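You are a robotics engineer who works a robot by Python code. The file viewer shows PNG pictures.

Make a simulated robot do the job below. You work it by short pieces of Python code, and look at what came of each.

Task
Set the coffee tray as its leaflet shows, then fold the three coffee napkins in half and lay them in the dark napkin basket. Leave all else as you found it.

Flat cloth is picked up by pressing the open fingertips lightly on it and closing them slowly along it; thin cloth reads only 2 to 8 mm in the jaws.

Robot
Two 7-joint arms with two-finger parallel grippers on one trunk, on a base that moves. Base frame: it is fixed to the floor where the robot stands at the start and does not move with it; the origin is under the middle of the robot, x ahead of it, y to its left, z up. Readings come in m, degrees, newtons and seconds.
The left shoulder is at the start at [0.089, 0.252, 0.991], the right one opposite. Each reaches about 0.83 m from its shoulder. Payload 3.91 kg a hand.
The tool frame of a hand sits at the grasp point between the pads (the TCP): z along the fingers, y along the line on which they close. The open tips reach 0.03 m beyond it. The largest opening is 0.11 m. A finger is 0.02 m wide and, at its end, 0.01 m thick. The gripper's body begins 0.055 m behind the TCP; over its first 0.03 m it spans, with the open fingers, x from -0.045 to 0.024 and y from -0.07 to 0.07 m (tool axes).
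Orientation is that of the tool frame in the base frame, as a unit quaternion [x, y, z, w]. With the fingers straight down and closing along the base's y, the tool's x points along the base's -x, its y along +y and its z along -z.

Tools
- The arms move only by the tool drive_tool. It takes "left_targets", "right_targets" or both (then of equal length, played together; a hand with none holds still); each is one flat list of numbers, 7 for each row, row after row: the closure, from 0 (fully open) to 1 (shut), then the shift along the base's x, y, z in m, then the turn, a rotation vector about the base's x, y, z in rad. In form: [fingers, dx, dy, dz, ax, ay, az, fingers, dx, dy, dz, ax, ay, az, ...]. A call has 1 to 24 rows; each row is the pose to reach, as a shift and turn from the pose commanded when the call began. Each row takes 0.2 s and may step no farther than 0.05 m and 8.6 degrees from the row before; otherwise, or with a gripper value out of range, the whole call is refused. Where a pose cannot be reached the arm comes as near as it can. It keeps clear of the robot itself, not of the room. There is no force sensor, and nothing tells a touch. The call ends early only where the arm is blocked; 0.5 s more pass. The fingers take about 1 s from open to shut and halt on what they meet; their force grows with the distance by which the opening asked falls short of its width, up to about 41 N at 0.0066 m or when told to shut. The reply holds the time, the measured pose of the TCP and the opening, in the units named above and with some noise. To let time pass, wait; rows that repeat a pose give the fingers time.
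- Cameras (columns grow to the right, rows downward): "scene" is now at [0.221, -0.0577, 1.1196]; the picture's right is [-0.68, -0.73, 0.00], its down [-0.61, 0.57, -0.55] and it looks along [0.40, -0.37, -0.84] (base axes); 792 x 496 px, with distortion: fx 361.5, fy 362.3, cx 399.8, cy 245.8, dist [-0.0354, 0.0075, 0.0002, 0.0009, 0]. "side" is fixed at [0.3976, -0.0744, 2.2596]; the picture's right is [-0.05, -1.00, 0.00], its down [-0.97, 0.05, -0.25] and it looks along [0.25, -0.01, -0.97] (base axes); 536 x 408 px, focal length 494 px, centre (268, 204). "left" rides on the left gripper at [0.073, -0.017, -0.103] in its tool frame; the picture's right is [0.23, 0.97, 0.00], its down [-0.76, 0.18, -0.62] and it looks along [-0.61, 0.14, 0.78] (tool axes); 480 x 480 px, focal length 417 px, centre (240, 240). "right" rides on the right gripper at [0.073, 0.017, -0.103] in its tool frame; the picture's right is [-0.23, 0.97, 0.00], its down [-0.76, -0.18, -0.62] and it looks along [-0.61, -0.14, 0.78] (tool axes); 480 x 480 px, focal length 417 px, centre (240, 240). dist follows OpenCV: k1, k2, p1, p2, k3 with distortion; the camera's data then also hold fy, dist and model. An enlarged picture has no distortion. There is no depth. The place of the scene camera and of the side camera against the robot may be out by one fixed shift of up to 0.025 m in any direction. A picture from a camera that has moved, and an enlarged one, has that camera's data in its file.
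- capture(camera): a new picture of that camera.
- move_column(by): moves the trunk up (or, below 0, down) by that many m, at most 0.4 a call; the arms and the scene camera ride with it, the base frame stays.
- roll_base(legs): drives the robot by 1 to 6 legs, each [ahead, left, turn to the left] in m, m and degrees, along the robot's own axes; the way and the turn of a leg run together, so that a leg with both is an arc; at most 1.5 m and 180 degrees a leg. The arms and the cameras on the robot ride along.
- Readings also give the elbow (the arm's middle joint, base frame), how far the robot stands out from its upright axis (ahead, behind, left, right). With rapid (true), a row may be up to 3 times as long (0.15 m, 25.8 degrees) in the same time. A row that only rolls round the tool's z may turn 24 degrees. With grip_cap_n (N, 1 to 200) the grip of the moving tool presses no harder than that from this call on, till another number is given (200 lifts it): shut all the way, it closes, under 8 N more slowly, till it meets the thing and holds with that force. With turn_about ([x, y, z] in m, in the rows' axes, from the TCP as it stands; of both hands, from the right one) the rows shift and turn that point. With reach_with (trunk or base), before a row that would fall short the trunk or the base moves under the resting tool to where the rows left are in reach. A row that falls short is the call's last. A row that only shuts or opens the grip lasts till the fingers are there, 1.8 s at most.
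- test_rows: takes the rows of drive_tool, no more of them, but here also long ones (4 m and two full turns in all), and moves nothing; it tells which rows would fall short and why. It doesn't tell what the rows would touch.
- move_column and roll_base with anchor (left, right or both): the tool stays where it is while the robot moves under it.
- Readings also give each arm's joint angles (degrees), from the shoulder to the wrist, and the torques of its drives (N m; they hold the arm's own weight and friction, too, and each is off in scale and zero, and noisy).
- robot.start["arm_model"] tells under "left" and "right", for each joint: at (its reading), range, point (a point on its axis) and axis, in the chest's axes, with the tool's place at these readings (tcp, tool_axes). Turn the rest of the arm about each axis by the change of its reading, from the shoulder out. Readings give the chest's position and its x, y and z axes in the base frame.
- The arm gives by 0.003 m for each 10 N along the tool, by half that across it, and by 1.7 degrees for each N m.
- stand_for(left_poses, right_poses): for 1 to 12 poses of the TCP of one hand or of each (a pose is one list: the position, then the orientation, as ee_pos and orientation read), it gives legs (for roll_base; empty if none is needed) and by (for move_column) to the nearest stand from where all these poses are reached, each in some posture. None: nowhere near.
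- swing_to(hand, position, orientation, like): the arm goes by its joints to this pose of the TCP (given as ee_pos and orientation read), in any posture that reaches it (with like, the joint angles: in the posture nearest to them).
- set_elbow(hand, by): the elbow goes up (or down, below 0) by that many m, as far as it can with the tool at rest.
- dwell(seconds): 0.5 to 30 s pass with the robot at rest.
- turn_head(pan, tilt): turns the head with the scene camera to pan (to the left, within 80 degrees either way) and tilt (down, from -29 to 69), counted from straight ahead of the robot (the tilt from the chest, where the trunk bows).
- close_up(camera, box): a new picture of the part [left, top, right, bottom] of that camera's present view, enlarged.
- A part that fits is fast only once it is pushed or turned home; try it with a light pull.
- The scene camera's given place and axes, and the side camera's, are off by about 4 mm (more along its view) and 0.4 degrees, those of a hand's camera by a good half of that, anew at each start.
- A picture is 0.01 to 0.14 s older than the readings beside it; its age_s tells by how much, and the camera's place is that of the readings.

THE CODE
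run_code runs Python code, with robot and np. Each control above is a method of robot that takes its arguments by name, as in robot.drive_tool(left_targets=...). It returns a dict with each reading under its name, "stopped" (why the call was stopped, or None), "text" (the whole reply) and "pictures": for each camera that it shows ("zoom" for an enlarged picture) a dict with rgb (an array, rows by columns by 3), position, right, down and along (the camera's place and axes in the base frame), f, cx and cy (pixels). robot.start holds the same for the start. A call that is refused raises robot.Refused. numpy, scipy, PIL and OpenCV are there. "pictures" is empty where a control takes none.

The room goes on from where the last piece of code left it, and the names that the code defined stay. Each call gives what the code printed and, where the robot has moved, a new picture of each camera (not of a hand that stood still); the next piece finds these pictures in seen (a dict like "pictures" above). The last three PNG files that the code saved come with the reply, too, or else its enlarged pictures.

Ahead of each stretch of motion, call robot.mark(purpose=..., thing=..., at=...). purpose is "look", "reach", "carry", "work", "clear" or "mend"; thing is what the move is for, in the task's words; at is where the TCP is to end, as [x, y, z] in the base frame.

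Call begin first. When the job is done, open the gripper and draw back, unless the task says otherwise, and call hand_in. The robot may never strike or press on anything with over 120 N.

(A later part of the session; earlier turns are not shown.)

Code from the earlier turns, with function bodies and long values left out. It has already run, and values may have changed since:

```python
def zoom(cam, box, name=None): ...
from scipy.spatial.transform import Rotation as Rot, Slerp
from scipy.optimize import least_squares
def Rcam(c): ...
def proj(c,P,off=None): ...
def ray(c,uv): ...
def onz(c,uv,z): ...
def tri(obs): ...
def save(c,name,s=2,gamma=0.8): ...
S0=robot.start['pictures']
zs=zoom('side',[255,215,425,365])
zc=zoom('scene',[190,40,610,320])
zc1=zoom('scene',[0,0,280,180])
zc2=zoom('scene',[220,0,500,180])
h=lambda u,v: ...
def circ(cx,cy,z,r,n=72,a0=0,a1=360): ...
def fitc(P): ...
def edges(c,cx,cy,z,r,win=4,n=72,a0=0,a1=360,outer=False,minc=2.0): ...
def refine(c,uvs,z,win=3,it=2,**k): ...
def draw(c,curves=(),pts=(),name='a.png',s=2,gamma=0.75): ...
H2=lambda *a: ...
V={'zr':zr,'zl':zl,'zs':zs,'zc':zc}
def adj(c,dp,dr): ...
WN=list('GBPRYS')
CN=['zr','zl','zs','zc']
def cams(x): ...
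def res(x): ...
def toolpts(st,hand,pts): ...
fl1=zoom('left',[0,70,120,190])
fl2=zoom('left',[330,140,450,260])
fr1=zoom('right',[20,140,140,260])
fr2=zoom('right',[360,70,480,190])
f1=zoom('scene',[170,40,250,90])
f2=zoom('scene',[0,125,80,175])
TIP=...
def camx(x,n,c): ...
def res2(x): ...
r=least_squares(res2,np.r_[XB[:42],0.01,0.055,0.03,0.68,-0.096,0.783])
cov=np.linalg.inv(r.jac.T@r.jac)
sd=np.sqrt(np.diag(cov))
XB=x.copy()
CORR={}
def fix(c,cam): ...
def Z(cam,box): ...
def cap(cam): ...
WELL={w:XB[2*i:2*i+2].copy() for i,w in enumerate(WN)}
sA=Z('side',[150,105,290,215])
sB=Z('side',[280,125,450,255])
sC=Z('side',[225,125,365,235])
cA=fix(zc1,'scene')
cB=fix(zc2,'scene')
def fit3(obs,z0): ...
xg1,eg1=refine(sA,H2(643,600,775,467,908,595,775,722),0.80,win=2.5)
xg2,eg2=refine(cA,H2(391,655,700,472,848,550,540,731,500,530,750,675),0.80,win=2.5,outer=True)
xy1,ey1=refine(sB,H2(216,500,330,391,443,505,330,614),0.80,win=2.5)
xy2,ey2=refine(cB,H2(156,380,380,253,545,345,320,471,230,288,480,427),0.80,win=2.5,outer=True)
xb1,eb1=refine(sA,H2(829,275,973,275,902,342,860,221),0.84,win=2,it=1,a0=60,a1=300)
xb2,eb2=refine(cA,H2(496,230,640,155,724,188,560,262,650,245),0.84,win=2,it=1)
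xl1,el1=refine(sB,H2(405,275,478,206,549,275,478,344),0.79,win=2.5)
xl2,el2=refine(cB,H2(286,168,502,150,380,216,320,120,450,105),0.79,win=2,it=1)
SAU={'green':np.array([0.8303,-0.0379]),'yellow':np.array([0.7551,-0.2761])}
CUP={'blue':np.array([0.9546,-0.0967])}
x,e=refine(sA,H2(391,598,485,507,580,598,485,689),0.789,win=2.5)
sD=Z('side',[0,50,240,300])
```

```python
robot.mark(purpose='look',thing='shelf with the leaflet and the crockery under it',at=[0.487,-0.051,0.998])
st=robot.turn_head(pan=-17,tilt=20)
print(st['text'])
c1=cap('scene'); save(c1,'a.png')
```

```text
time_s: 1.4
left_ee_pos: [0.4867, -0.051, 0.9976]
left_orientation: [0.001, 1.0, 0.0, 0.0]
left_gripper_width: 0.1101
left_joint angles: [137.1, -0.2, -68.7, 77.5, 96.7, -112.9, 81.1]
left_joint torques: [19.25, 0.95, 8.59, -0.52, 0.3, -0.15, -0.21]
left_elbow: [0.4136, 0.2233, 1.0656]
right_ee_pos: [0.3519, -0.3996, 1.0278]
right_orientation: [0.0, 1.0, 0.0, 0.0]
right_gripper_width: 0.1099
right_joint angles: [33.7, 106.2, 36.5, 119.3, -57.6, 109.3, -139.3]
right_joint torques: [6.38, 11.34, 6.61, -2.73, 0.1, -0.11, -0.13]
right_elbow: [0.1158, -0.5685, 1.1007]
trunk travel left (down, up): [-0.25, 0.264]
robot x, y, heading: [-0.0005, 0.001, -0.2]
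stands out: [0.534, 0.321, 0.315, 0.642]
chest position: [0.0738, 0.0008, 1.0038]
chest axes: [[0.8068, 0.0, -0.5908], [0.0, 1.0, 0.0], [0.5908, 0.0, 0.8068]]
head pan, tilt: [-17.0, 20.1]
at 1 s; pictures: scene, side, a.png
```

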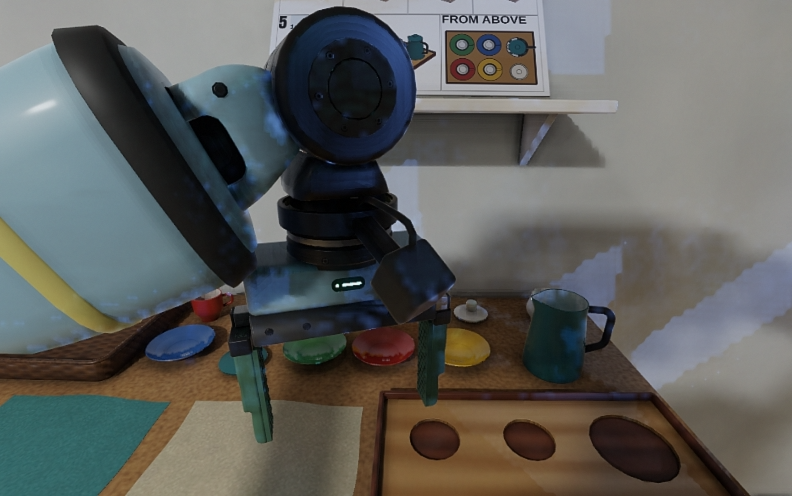

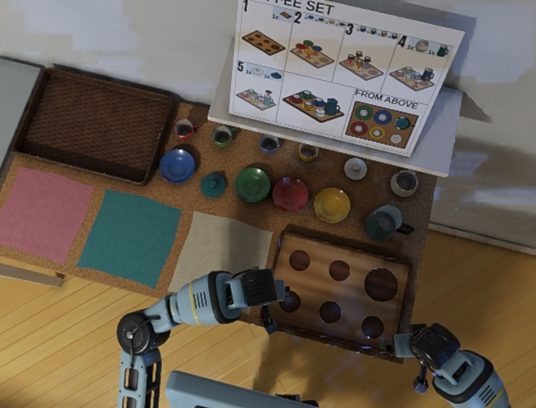

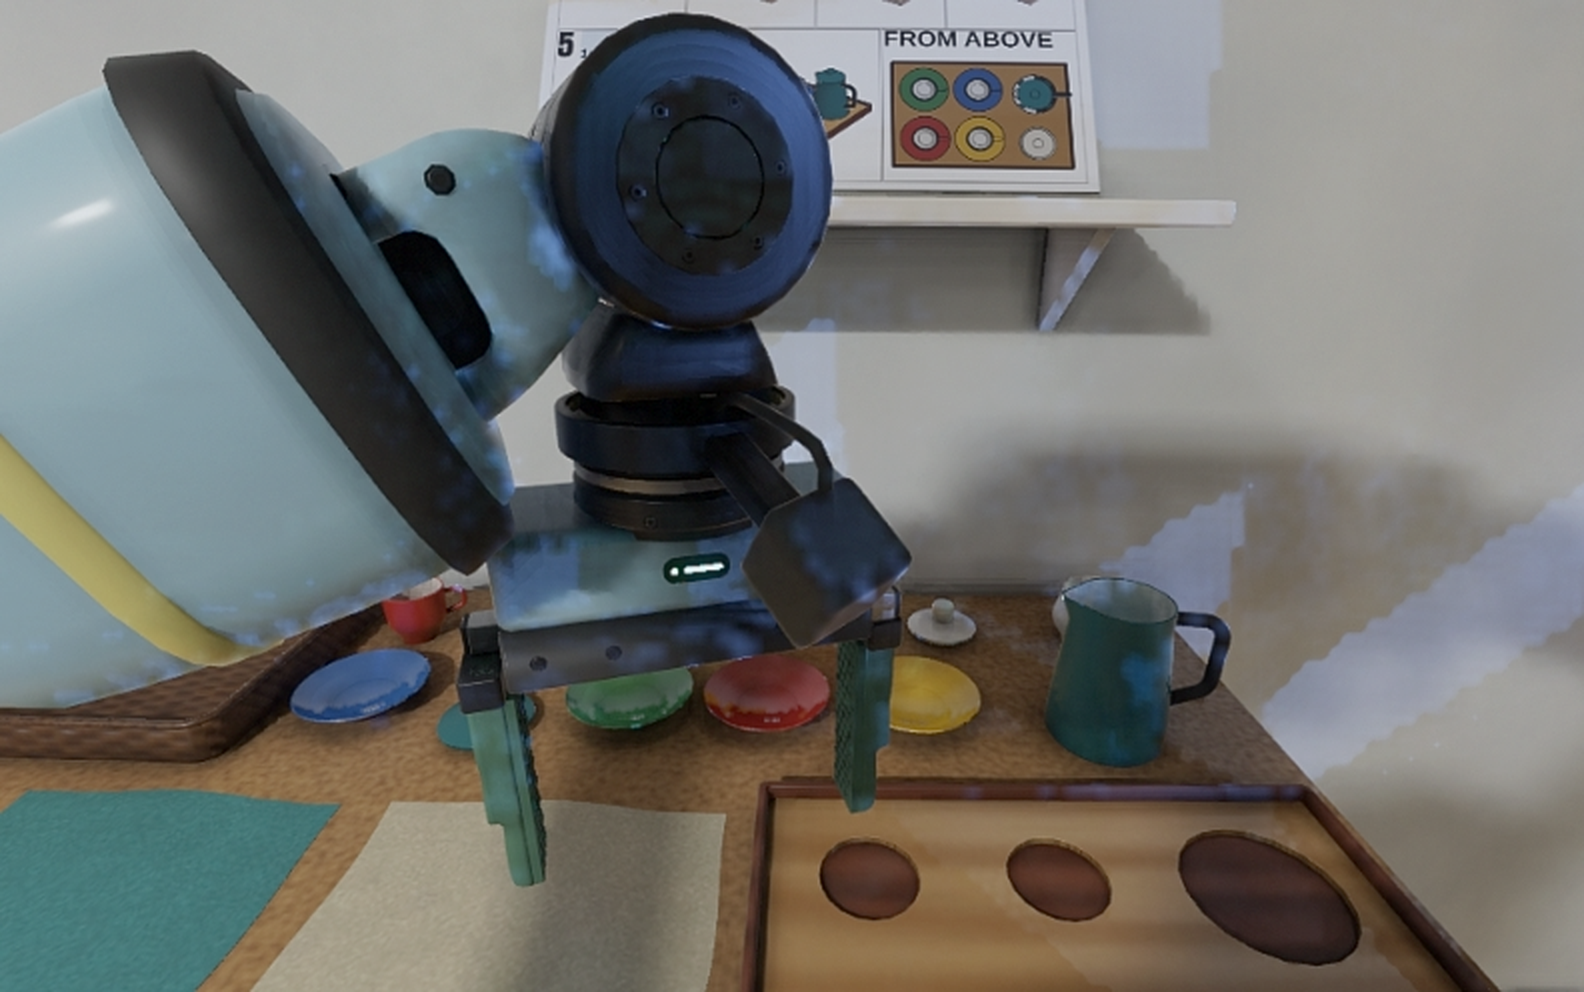

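```python
print(c1['position'])
print('shelf corner',tri([(c1,h(1235,226)),(sB,h(1048,329))]), tri([(c1,h(1235,201)),(sB,h(1058,313))]))
print('check wells',onz(c1,H2(869,878,1058,879),0.7938))
print('bracket foot',ray(c1,h(1045,330)), onz(c1,H2(1045,330),1.1))
cP=Z('scene',[505,275,625,395]); save(cP,'a.png',s=1.5)
cQ=Z('scene',[340,285,500,385]); save(cQ,'b.png',s=1.5)
cR=Z('scene',[100,280,260,390]); save(cR,'c.png',s=1.5)
```

```text
[ 0.275  -0.0235  1.1776]
shelf corner (array([ 0.7116, -0.4837,  1.184 ]), [array([ 0.1, -0. ]), array([-0.1, -0.1])]) (array([ 0.7126, -0.4812,  1.201 ]), [array([ 0.4, -0. ]), array([-0.6, -0.4])])
check wells [[ 0.591  -0.1658  0.7938]
 [ 0.5554 -0.2802  0.7938]]
bracket foot [[ 0.8107 -0.5734 -0.1185]] [[ 0.8062 -0.3992  1.1   ]]
at 1 s; pictures: a.png, b.png, c.png
```

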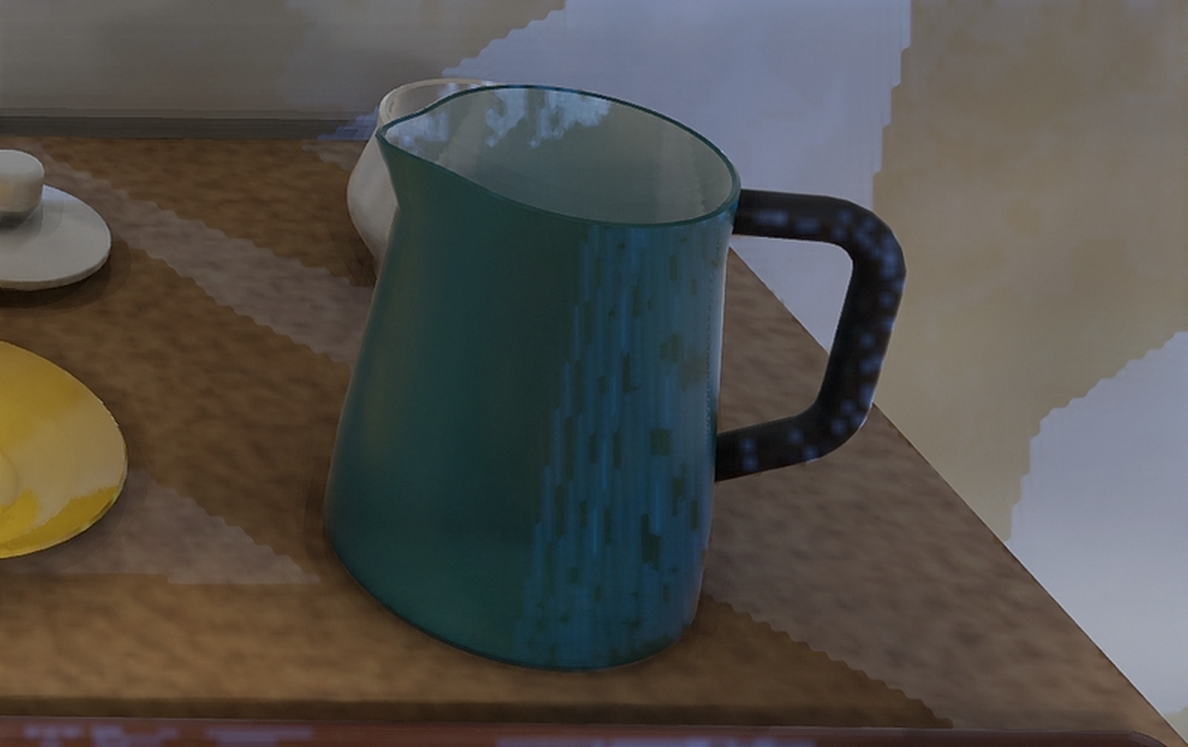

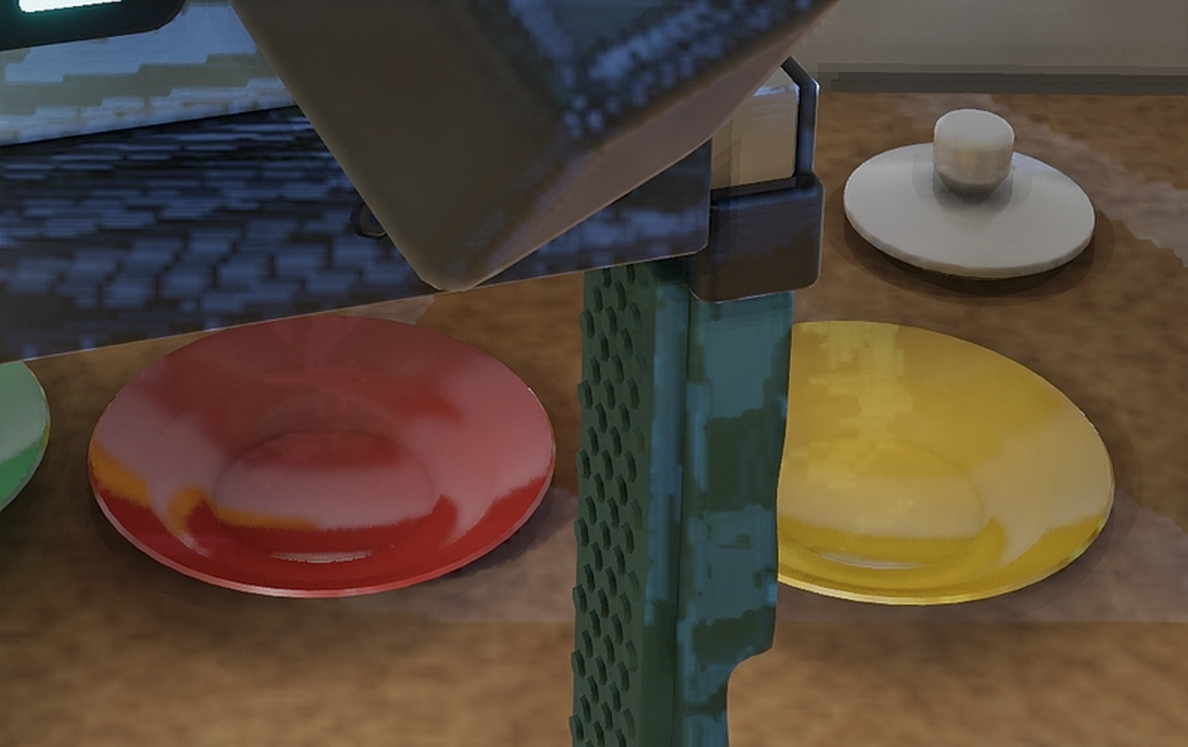

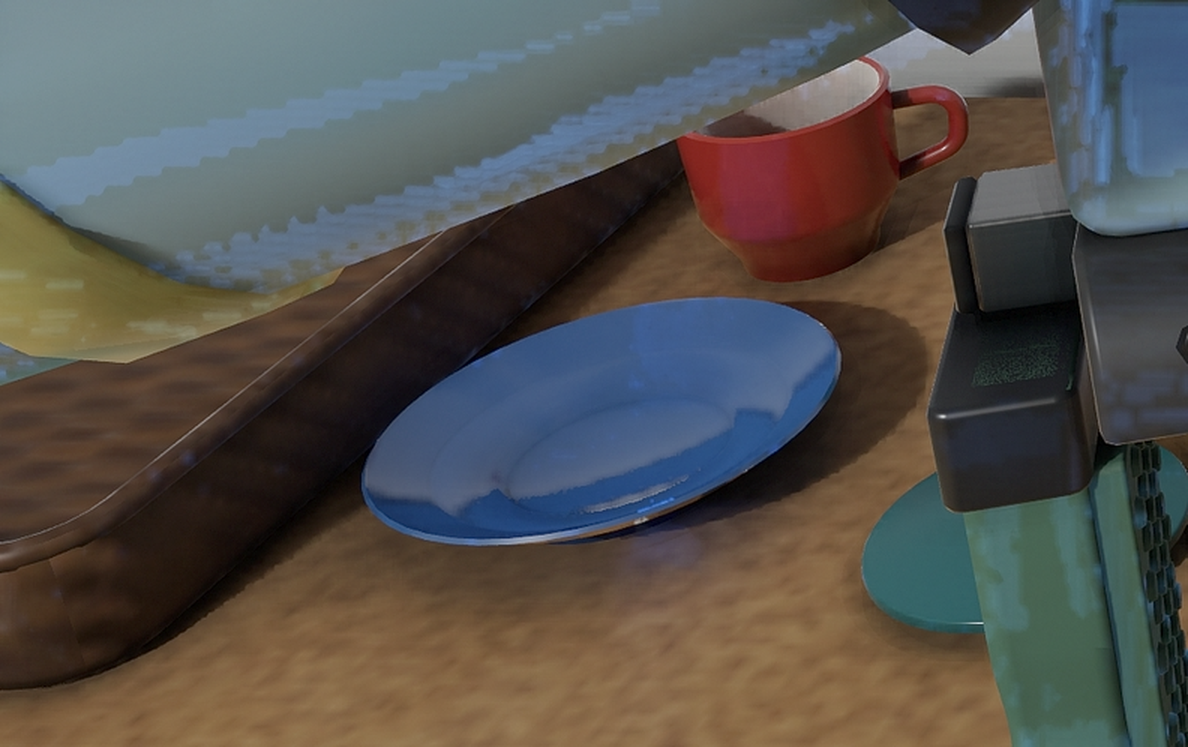

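```python
dv=(WELL['G']-WELL['B'])+(WELL['R']-WELL['Y']); du=(WELL['G']-WELL['R'])+(WELL['B']-WELL['Y'])
TA=(np.arctan2(du[1],du[0])+np.arctan2(dv[1],dv[0])-np.pi/2)/2; print(np.degrees(TA))
TA=np.radians(-17.45)
U=np.array([np.cos(TA),np.sin(TA),0]); Vv=np.array([-np.sin(TA),np.cos(TA),0]); EZ=np.array([0,0,1.])
def T(u,v,z): return u*U+v*Vv+z*EZ
def uv(p):
    p=np.array(p,float); return np.array([p[...,0]*U[0]+p[...,1]*U[1],p[...,0]*Vv[0]+p[...,1]*Vv[1]]).T
for n,d in (('well',WELL),('saucer',SAU),('cup',CUP)): print(n,{k:uv(p).round(4).tolist() for k,p in d.items()})
R0=Rot.from_quat([0,1,0,0])
def ori(yaw=0,tilt=0,flip=False,side=0):
    # yaw in deg from the table's away axis; tilt: fingers lean forward about the closing axis
    return Rot.from_euler('z',TA+np.radians(yaw))*Rot.from_euler('y',-np.radians(tilt))*Rot.from_euler('x',np.radians(side))*R0*Rot.from_euler('z',np.pi if flip else 0)
def pose(p,R): return [float(a) for a in p]+[float(a) for a in R.as_quat()]
def sf(L=None,R=None):
    k={}
    if L: k['left_poses']=L
    if R: k['right_poses']=R
    r=robot.stand_for(**k); print(r['text'])
sf(L=[pose(T(.804,.454,.82),ori(45)),pose(T(.617,-.10,.83),ori(-45))])
sf(L=[pose(T(.92,.46,.82),ori(0))])
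sf(L=[pose(T(.92,.46,.82),ori(0,30))])
sf(R=[pose(T(.92,-.234,.82),ori(0,0))])
sf(R=[pose(T(.92,-.234,.82),ori(0,30))])
sf(R=[pose(T(.92,-.234,.82),ori(0,45))])
```

```text
-17.4795047959409
well {'G': [0.6169, 0.0177], 'B': [0.6167, -0.1021], 'P': [0.6068, -0.2289], 'R': [0.4931, 0.0178], 'Y': [0.4932, -0.1021], 'S': [0.483, -0.2288]}
saucer {'green': [0.8035, 0.2128], 'yellow': [0.8031, -0.037], 'blue': [0.8039, 0.4528], 'red': [0.8041, 0.093]}
cup {'blue': [0.9397, 0.194], 'red': [0.9189, 0.4603], 'green': [0.9264, 0.3407], 'yellow': [0.9472, 0.0718]}
legs: [[0.3, -0.075, 0.0], [0.0, 0.0, -15.0]]
by: 0.0
legs: [[0.3, 0.0, 0.0], [0.0, 0.0, -30.0]]
by: 0.0
legs: [[0.3, 0.0, 0.0], [0.0, 0.0, -15.0]]
by: 0.0
legs: [[0.225, -0.075, 0.0]]
by: 0.0
legs: [[0.15, -0.075, 0.0]]
by: 0.0
legs: [[0.15, 0.0, 0.0]]
by: 0.0
at 1 s; pictures: scene, side
```

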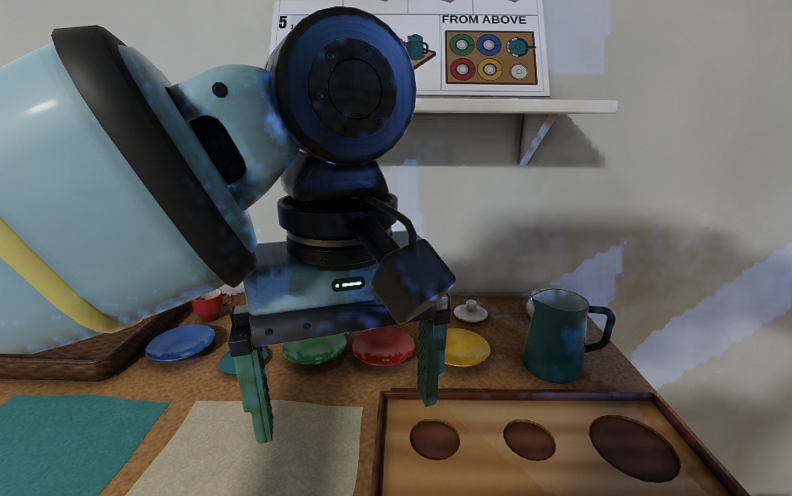

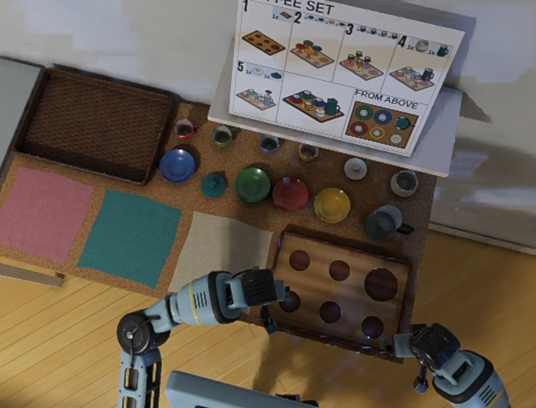

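```python
robot.mark(purpose='look',thing='room for the base under the table',at=[0.487,-0.051,0.998])
st=robot.turn_head(pan=0,tilt=69)
c2=cap('scene'); save(c2,'a.png',gamma=0.65); print(c2['position'],c2['along'],st['head pan, tilt'])
```

```text
[0.2274 0.0112 1.0944] [ 0.3665  0.0039 -0.9304] [0.0, 68.7]
at 3 s; pictures: scene, side, a.png
```

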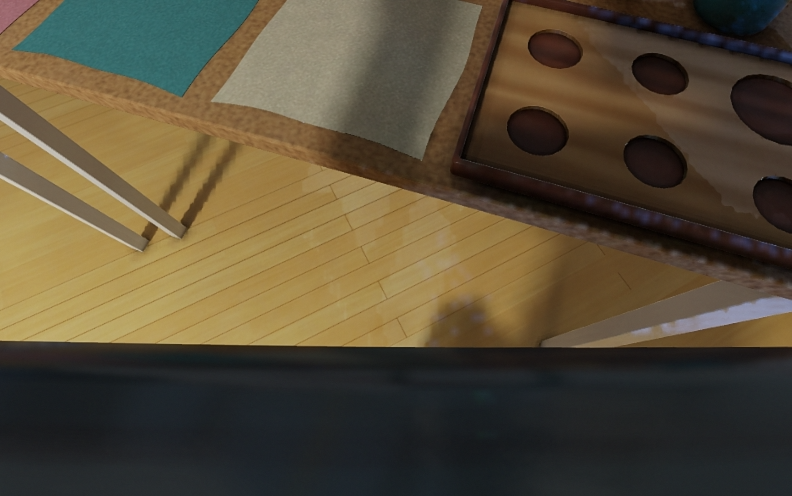

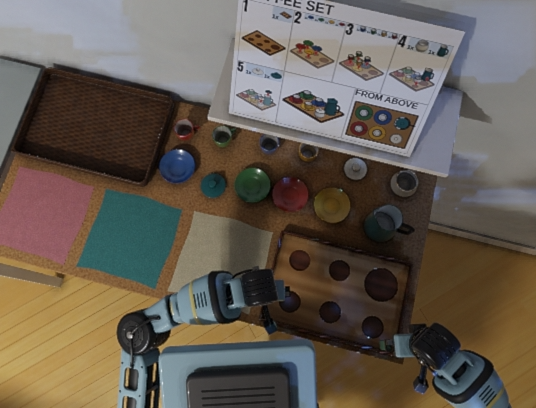

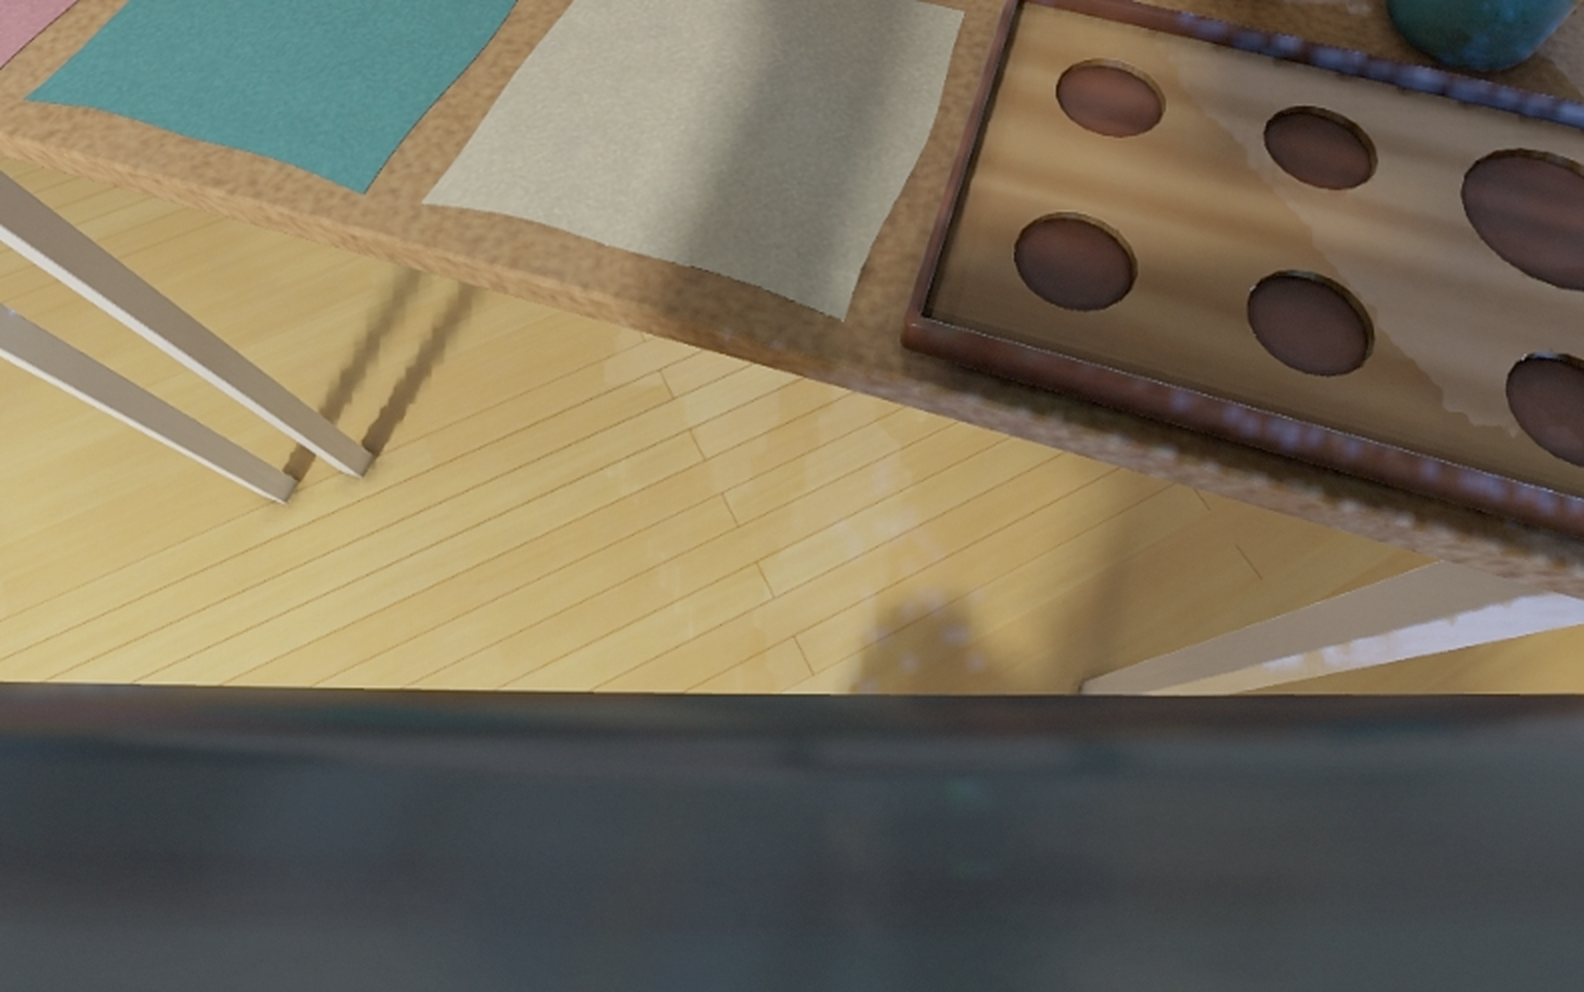

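```python
print('legs',uv(onz(c2,H2(362,478,374,456,283,503,1083,683),0.0)))
print('table edge top/bottom',uv(onz(c2,H2(0,135,900,375),0.78)))
def cur(st,hand): return np.array(st[hand+'_ee_pos']),Rot.from_quat(st[hand+'_orientation'])
def relrow(g,p,R,p0,R0_): return [float(g)]+[float(a) for a in (np.array(p)-p0)]+[float(a) for a in (R*R0_.inv()).as_rotvec()]
p0,r0=cur(st,'left')
rows=relrow(0,[0.45,0.0,0.85],R0,p0,r0)
for xx in (0.4,0.36,0.32,0.28,0.24,0.2,0.16): rows+=relrow(0,[xx,0,0.85],R0,p0,r0)
r=robot.test_rows(left_targets=rows); print(r.keys()); print(r['text'])
```

```text
legs [[ 0.4237  0.9132]
 [ 0.4653  0.9144]
 [ 0.3436  1.0175]
 [ 0.4625 -0.2804]]
table edge top/bottom [[0.4041 0.6549]
 [0.4062 0.0887]]
dict_keys(['stopped', 'text', 'left hand would fall short', 'pictures'])
left hand would fall short: row 5, 6, 7, 8 (row 5: the arm would meet the robot's body; short by 0.008 m and 0.0 degrees; the last pose is in reach with the trunk moved by 0.25 m; with reach_with the robot looks for a place from which the rows are in reach)
at 3 s; pictures: scene, side
```

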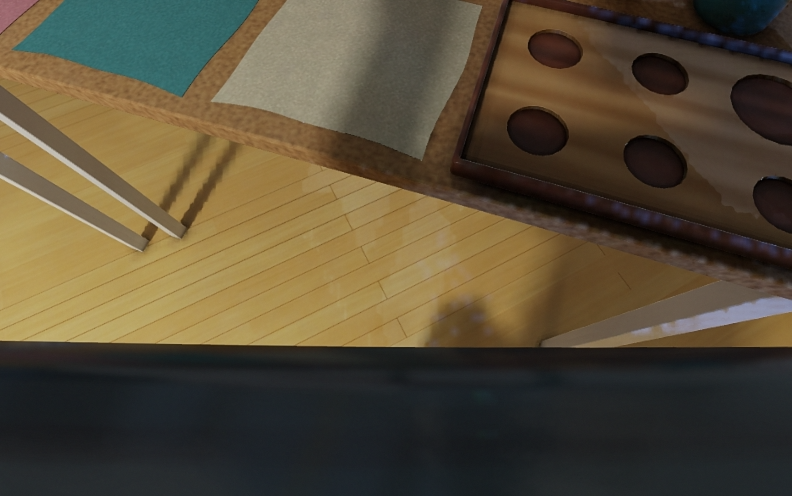

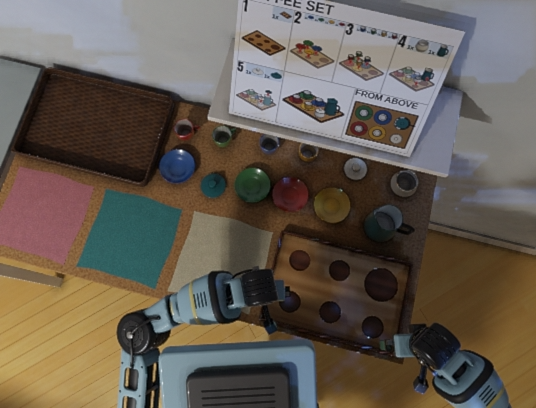

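```python
import re
for z,y in ((0.75,0.03),(0.65,0.03),(0.55,0.03),(0.45,0.05),(0.35,0.1),(0.28,0.15)):
    rows=relrow(0,[0.45,0.1,0.85],R0,p0,r0)
    xs=np.arange(0.34,-0.1,-0.025)
    if z<0.4: xs=xs-0.08
    for xx in xs: rows+=relrow(0,[xx,y,z],R0,p0,r0)
    r=robot.test_rows(left_targets=rows); t=r['text']
    m=re.search(r'\(row (\d+):([^;]*);([^;]*)',t)
    print(z,y,(xs[int(m.group(1))-2].round(3),m.group(2),m.group(3)) if m else t, t[:70])
```

```text
0.75 0.03 (np.float64(0.19), " the arm would meet the robot's body", ' short by 0.028 m and 0.0 degrees') left hand would fall short: row 8, 9, 10, 11, 12, 13, 14, 15, 16, 17, 
0.65 0.03 (np.float64(0.14), " the arm would meet the robot's body", ' short by 0.005 m and 0.0 degrees') left hand would fall short: row 10, 11, 12, 13, 14, 15, 16, 17, 18, 19
0.55 0.03 (np.float64(0.09), " the arm would meet the robot's body", ' short by 0.014 m and 0.0 degrees') left hand would fall short: row 12, 13, 14, 15, 16, 17, 18, 19 (row 12
0.45 0.05 (np.float64(0.165), " the arm would meet the robot's body", ' short by 0.021 m and 0.0 degrees') left hand would fall short: row 9, 10, 11, 12, 13, 14, 15, 16, 17, 18,
0.35 0.1 (np.float64(0.235), " the arm would meet the robot's body", ' short by 0.027 m and 0.0 degrees') left hand would fall short: row 3, 4, 5, 6, 7, 8, 9, 10, 11, 12, 13, 1
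0.28 0.15 (np.float64(0.26), " the arm would meet the robot's body", ' short by 0.029 m and 0.0 degrees') left hand would fall short: row 2, 3, 4, 5, 6, 7, 8, 9, 10, 11, 12, 13
at 3 s; pictures: scene, side
```

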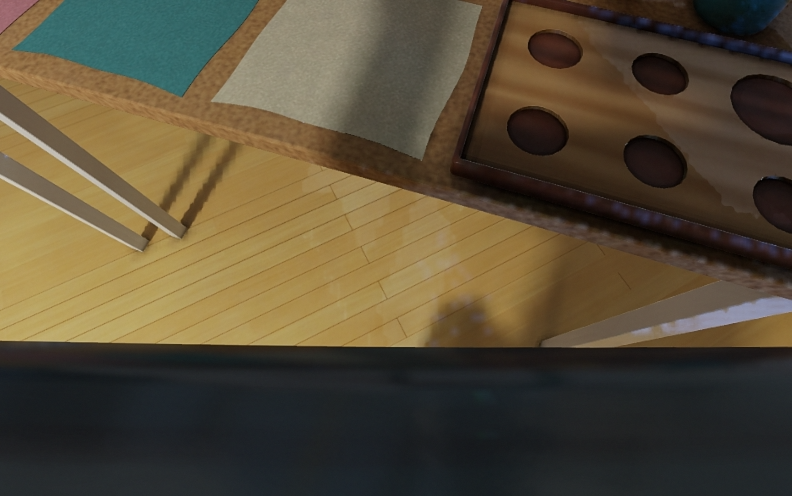

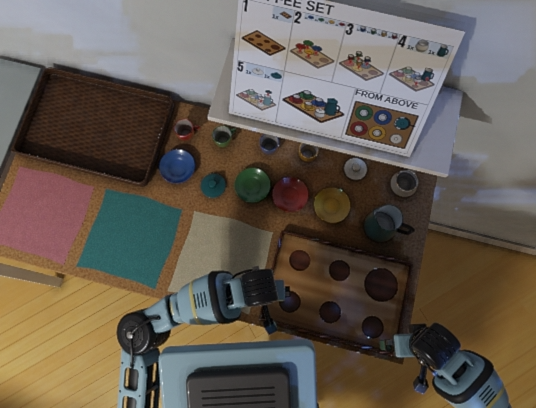

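```python
H15=lambda *a:np.array(a,float).reshape(-1,2)/1.5
print('pot rim',fit3([(sB,H2(690,500,775,580,695,665,640,642,745,520,760,625)),(cP,H15(540,85,650,108,720,152,742,190,700,222,620,227,540,210))],0.91))
print('spout',tri([(sB,h(588,535)),(cP,H15(377,133)[0])]))
print('handle outer',tri([(sB,h(849,657)),(cP,H15(905,262)[0])]))
print('bowl rim',fit3([(sB,H2(729,350,800,282,872,350,800,417)),(cP,H15(379,110,400,88,440,78,490,82))],0.84))
print('basket corner',tri([(sD,h(478,440)),(c1,h(215,722))]))
print('room corner',uv(onz(fix(S0['scene'],'scene'),[(580,148),(605,170)],0.0)))
def test_from(stand,hand,poses,start=None,g=0):
    su,sv,sh=stand; Rs=Rot.from_euler('z',TA+np.radians(sh)); ps=T(su,sv,0)
    p0,r0=cur(st,hand); rows=[]
    for p,R in poses: rows+=relrow(g,Rs.inv().apply(np.array(p)-ps),Rs.inv()*R,p0,r0)
    t=robot.test_rows(**{hand+'_targets':rows})['text']
    return t[:230]
for stand in ((0.19,0.10,0),(0.17,0.10,0),(0.21,0.10,0)):
    print(stand)
    print(' L saucers',test_from(stand,'left',[(T(.75,.45,.93),ori(-65)),(T(.804,.453,.82),ori(-65)),(T(.804,.453,.88),ori(-65)),(T(.617,-.102,.88),ori(-45)),(T(.617,-.102,.83),ori(-45)),(T(.804,.213,.88),ori(-70)),(T(.804,.213,.82),ori(-70)),(T(.617,.018,.83),ori(-45)),(T(.804,.093,.82),ori(-70)),(T(.493,.018,.88),ori(-45)),(T(.493,.018,.83),ori(-45))]))
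    print(' R saucers',test_from(stand,'right',[(T(.75,-.04,.95),ori(65)),(T(.804,-.037,.82),ori(65)),(T(.493,-.102,.88),ori(45)),(T(.493,-.102,.83),ori(45)),(T(.804,.093,.88),ori(65)),(T(.804,.093,.82),ori(65)),(T(.493,.018,.88),ori(45)),(T(.493,.018,.83),ori(45))]))
```

```text
pot rim (array([ 0.6852, -0.4184,  0.9052,  0.0377]), np.float64(0.00084442125737444))
spout (array([ 0.7086, -0.375 ,  0.9049]), [array([-0.1, -0.1]), array([ 0.5, -0. ])])
handle outer (array([ 0.651 , -0.4931,  0.88  ]), [array([1.1, 1.1]), array([-4. , -0.9])])
bowl rim (array([ 0.8096, -0.5008,  0.8379,  0.0339]), np.float64(0.0004719575951079052))
basket corner (array([0.8419, 0.2805, 0.8207]), [array([-0.2,  0. ]), array([ 0.2, -0. ])])
room corner [[ 1.0231 -1.2508]
 [ 0.8684 -1.2566]]
(0.19, 0.1, 0)
 L saucers left hand would fall short: row 4, 5, 6 (row 4: the arm would meet the robot's body; short by 0.061 m and 2.0 degrees; another posture of the arm reaches the last pose; with reach_with the robot looks for a place from which the ro
 R saucers right hand would fall short: row 1, 2, 3, 4, 5, 6, 7, 8 (row 1: joint 2, 6, 7 at its end (1 is at the shoulder); short by 0.047 m and 9.0 degrees; another posture of the arm reaches the last pose; with reach_with the robot looks f
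(0.17, 0.1, 0)
 L saucers left hand would fall short: row 4, 5, 6 (row 4: the arm would meet the robot's body; short by 0.061 m and 2.0 degrees; another posture of the arm reaches the last pose; with reach_with the robot looks for a place from which the ro
 R saucers right hand would fall short: row 1, 2, 3, 4, 5, 6, 7, 8 (row 1: joint 2, 6, 7 at its end (1 is at the shoulder); short by 0.062 m and 11.0 degrees; another posture of the arm reaches the last pose; with reach_with the robot looks 
(0.21, 0.1, 0)
 L saucers left hand would fall short: row 4, 5, 10 (row 4: the arm would meet the robot's body; short by 0.058 m and 2.0 degrees; another posture of the arm reaches the last pose; with reach_with the robot looks for a place from which the r
 R saucers right hand would fall short: row 1, 2, 3, 4, 5, 6, 7, 8 (row 1: joint 2, 7 at its end (1 is at the shoulder); short by 0.03 m and 6.0 degrees; another posture of the arm reaches the last pose; with reach_with the robot looks for a
at 3 s; pictures: scene, side
```

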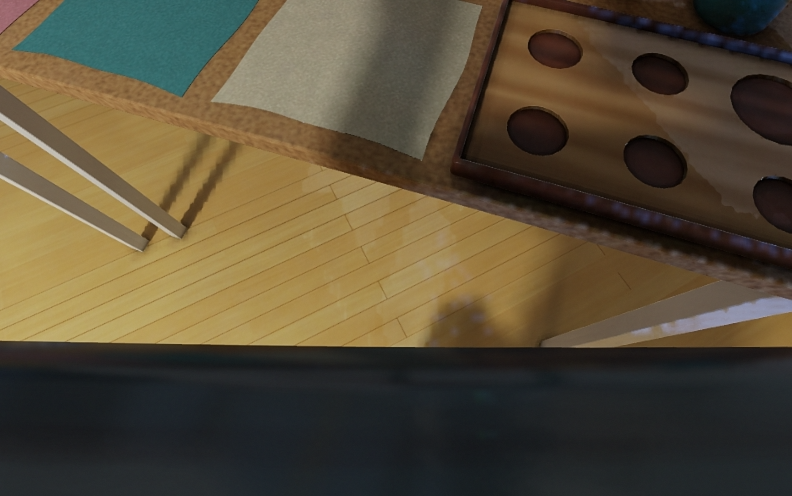

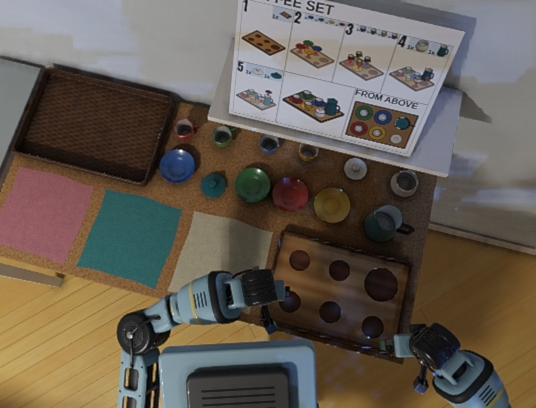

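```python
AM=robot.start['arm_model']
def chest(st): return np.array(st['chest position']),np.array(st['chest axes']).T
def rodr(a,t):
    K=np.array([[0,-a[2],a[1]],[a[2],0,-a[0]],[-a[1],a[0],0]]); return np.eye(3)+np.sin(t)*K+(1-np.cos(t))*K@K
AMn={k:dict(at=np.array(m['at']),pt=np.array(m['point']),ax=np.array(m['axis'])/np.linalg.norm(m['axis'],axis=1,keepdims=True),tcp=np.array(m['tcp']),ta=np.array(m['tool_axes']).T,rng=np.array(m['range'])) for k,m in AM.items()}
def fk(hand,q,ch):
    m=AMn[hand]; R=ch[1].copy(); t=ch[0].copy(); pts=[];axs=[]
    for i in range(7):
        pts.append(R@m['pt'][i]+t); axs.append(R@m['ax'][i])
        Ri=rodr(m['ax'][i],np.radians(q[i]-m['at'][i])); t=t+R@(m['pt'][i]-Ri@m['pt'][i]); R=R@Ri
    return R@m['tcp']+t,R@m['ta'],np.array(pts),np.array(axs)
def ik(hand,p,Rt,q0,ch,it=60,center=0.0):
    m=AMn[hand]; q=np.array(q0,float); Rt=Rt.as_matrix(); lo,hi=m['rng'][:,0]+2,m['rng'][:,1]-2
    for k in range(it):
        t,R,pts,axs=fk(hand,q,ch)
        e=np.r_[p-t,0.3*Rot.from_matrix(Rt@R.T).as_rotvec()]
        if np.linalg.norm(e)<2e-4: break
        J=np.vstack([np.cross(axs,t-pts).T,0.3*axs.T])
        free=np.ones(7)
        for _ in range(3):
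            Jf=J*free; dq=np.degrees(Jf.T@np.linalg.solve(Jf@Jf.T+1e-4*np.eye(6),e))
            bad=((q<=lo+1e-6)&(dq<0))|((q>=hi-1e-6)&(dq>0))
            if not bad.any(): break
            free[bad]=0
        dq*=min(1,15/np.abs(dq).max()); q=np.clip(q+dq,lo,hi)
    return q,np.linalg.norm(e)
for hd in ('left','right'):
    t,R,pts,axs=fk(hd,st[hd+'_joint angles'],chest(st)); print(t,pts[[1,3,5]])
def chest_at(stand,dz=0):
    su,sv,sh=stand; Rs=Rot.from_euler('z',TA+np.radians(sh)).as_matrix(); c=chest(robot.start)
    return T(su,sv,dz)+Rs@c[0],Rs@c[1]
def sols(hand,p,R,ch,n=30,seed=0):
    rs=np.random.RandomState(seed); m=AMn[hand]; out=[]
    for i in range(n):
        q,e=ik(hand,p,R,rs.uniform(m['rng'][:,0],m['rng'][:,1]),ch)
        if e<1e-3:
            el=fk(hand,q,ch)[2][3]; out.append(np.r_[q,uv(el),el[2]])
    return np.array(sorted(out,key=lambda a:a[-1]))
ch=chest_at((0.19,0.1,0))
np.set_printoptions(precision=2)
print('R yellow'); print(sols('right',T(.804,-.037,.82),ori(65),ch))
print('L blue'); print(sols('left',T(.804,.453,.82),ori(-65),ch))
print('L B'); print(sols('left',T(.617,-.102,.85),ori(-45),ch))
np.set_printoptions(precision=4)
```

```text
[ 0.4875 -0.0499  0.9981] [[ 0.0899  0.2528  0.992 ]
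 [ 0.4146  0.2237  1.0655]
 [ 0.4876 -0.05    1.188 ]]
[ 0.3512 -0.3995  1.0274] [[ 0.0899 -0.2512  0.992 ]
 [ 0.1189 -0.5658  1.1008]
 [ 0.3513 -0.3997  1.2175]]
R yellow
[[120.34  24.01 -77.23  77.58 -97.55  98.92 167.39   0.59  -0.26   0.97]
 [121.16  24.13 -78.55  77.54  83.42 -98.12 -12.5    0.59  -0.26   0.97]]
L blue
[[ 106.78  -20.22   53.95   78.49  115.63  112.99   67.9     0.59    0.26    0.9 ]
 [ 106.78  -20.22   53.93   78.5   -64.37 -113.   -112.11    0.59    0.26    0.9 ]
 [ 106.8   -20.23   53.97   78.49  -64.4  -112.98 -112.11    0.59    0.26    0.9 ]
 [ 106.81  -20.24   53.98   78.5   -64.41 -112.97 -112.12    0.59    0.26    0.9 ]
 [ 106.88  -20.29   54.13   78.49  115.46  112.87   67.84    0.59    0.26    0.9 ]
 [ 107.4   -20.63   55.08   78.5   114.62  112.3    67.54    0.59    0.26    0.9 ]
 [ 103.25   41.28  -47.16   78.52 -113.76  111.72  141.1     0.53    0.56    0.91]
 [ 114.73   46.54  -67.96   78.5  -100.63  101.64  144.34    0.53    0.58    0.95]
 [ -60.71  132.44  104.46   78.48   83.5   -98.17  -35.13    0.53    0.58    0.97]
 [ -52.71  131.69   91.45   78.49   90.25  -92.35  -34.81    0.52    0.58    1.  ]
 [ 130.74   48.25  -94.12   78.47   93.11  -89.89  -34.88    0.52    0.58    1.01]
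 [ -46.41  131.95   81.27   78.49   95.47  -87.82  -35.03    0.52    0.58    1.02]
 [ -32.71  135.46   58.15   78.51  108.34  -77.19  -37.28    0.52    0.57    1.07]
 [ 148.41  -20.99  123.91   78.49   63.21   70.99   68.32    0.58    0.26    1.1 ]
 [ -20.9   144.2    34.04   78.49  126.11  -65.17  -43.8     0.53    0.53    1.12]
 [ -20.27  145.     32.41   78.5   -52.41   64.33  135.51    0.53    0.53    1.13]
 [ -20.26  145.     32.42   78.49  127.59  -64.34  -44.49    0.53    0.53    1.13]
 [ -20.25  145.     32.38   78.51  -52.39   64.31  135.52    0.53    0.53    1.13]
 [ -20.23  145.     32.36   78.52  -52.37   64.3   135.51    0.53    0.53    1.13]
 [ 155.59  -15.07  137.95   78.52   49.68   62.87   74.15    0.58    0.29    1.13]
 [ 157.56  -12.76  142.31   78.48 -135.23  -60.52 -103.35    0.57    0.3     1.14]
 [ 158.25  -11.9   143.9    78.53   42.92   59.67   77.61    0.57    0.3     1.15]]
L B
[]
at 3 s; pictures: none, as the robot has not moved
```

```python
I3=(np.zeros(3),np.eye(3))
ZC={}
for hd in ('left','right'):
    t,R,pts,axs=fk(hd,np.zeros(7),I3); ZC[hd]=dict(t=t,R=R,pts=pts,axs=axs); print(hd,t,'\n',R.round(2),'\n',pts.round(3),'\n',axs.round(2))
```

```text
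left [ 0.0199  0.252  -0.83  ] 
 [[-1.  0. -0.]
 [ 0.  1. -0.]
 [ 0.  0. -1.]] 
 [[ 0.02   0.182  0.   ]
 [ 0.02   0.252  0.   ]
 [ 0.02   0.252 -0.1  ]
 [ 0.05   0.252 -0.333]
 [ 0.02   0.252 -0.431]
 [ 0.02   0.252 -0.64 ]
 [ 0.02   0.252 -0.695]] 
 [[ 0. -1.  0.]
 [ 1.  0. -0.]
 [ 0. -0.  1.]
 [-0. -1. -0.]
 [ 0. -0.  1.]
 [-0. -1. -0.]
 [ 0.  0.  1.]]
right [ 0.02   -0.252  -0.8299] 
 [[-1. -0.  0.]
 [ 0.  1.  0.]
 [-0.  0. -1.]] 
 [[ 0.02  -0.182  0.   ]
 [ 0.02  -0.252  0.   ]
 [ 0.02  -0.252 -0.1  ]
 [ 0.05  -0.252 -0.333]
 [ 0.02  -0.252 -0.431]
 [ 0.02  -0.252 -0.64 ]
 [ 0.02  -0.252 -0.695]] 
 [[ 0. -1.  0.]
 [-1.  0. -0.]
 [ 0.  0. -1.]
 [ 0. -1. -0.]
 [ 0.  0. -1.]
 [-0. -1. -0.]
 [ 0.  0. -1.]]
at 3 s; pictures: none, as the robot has not moved
```

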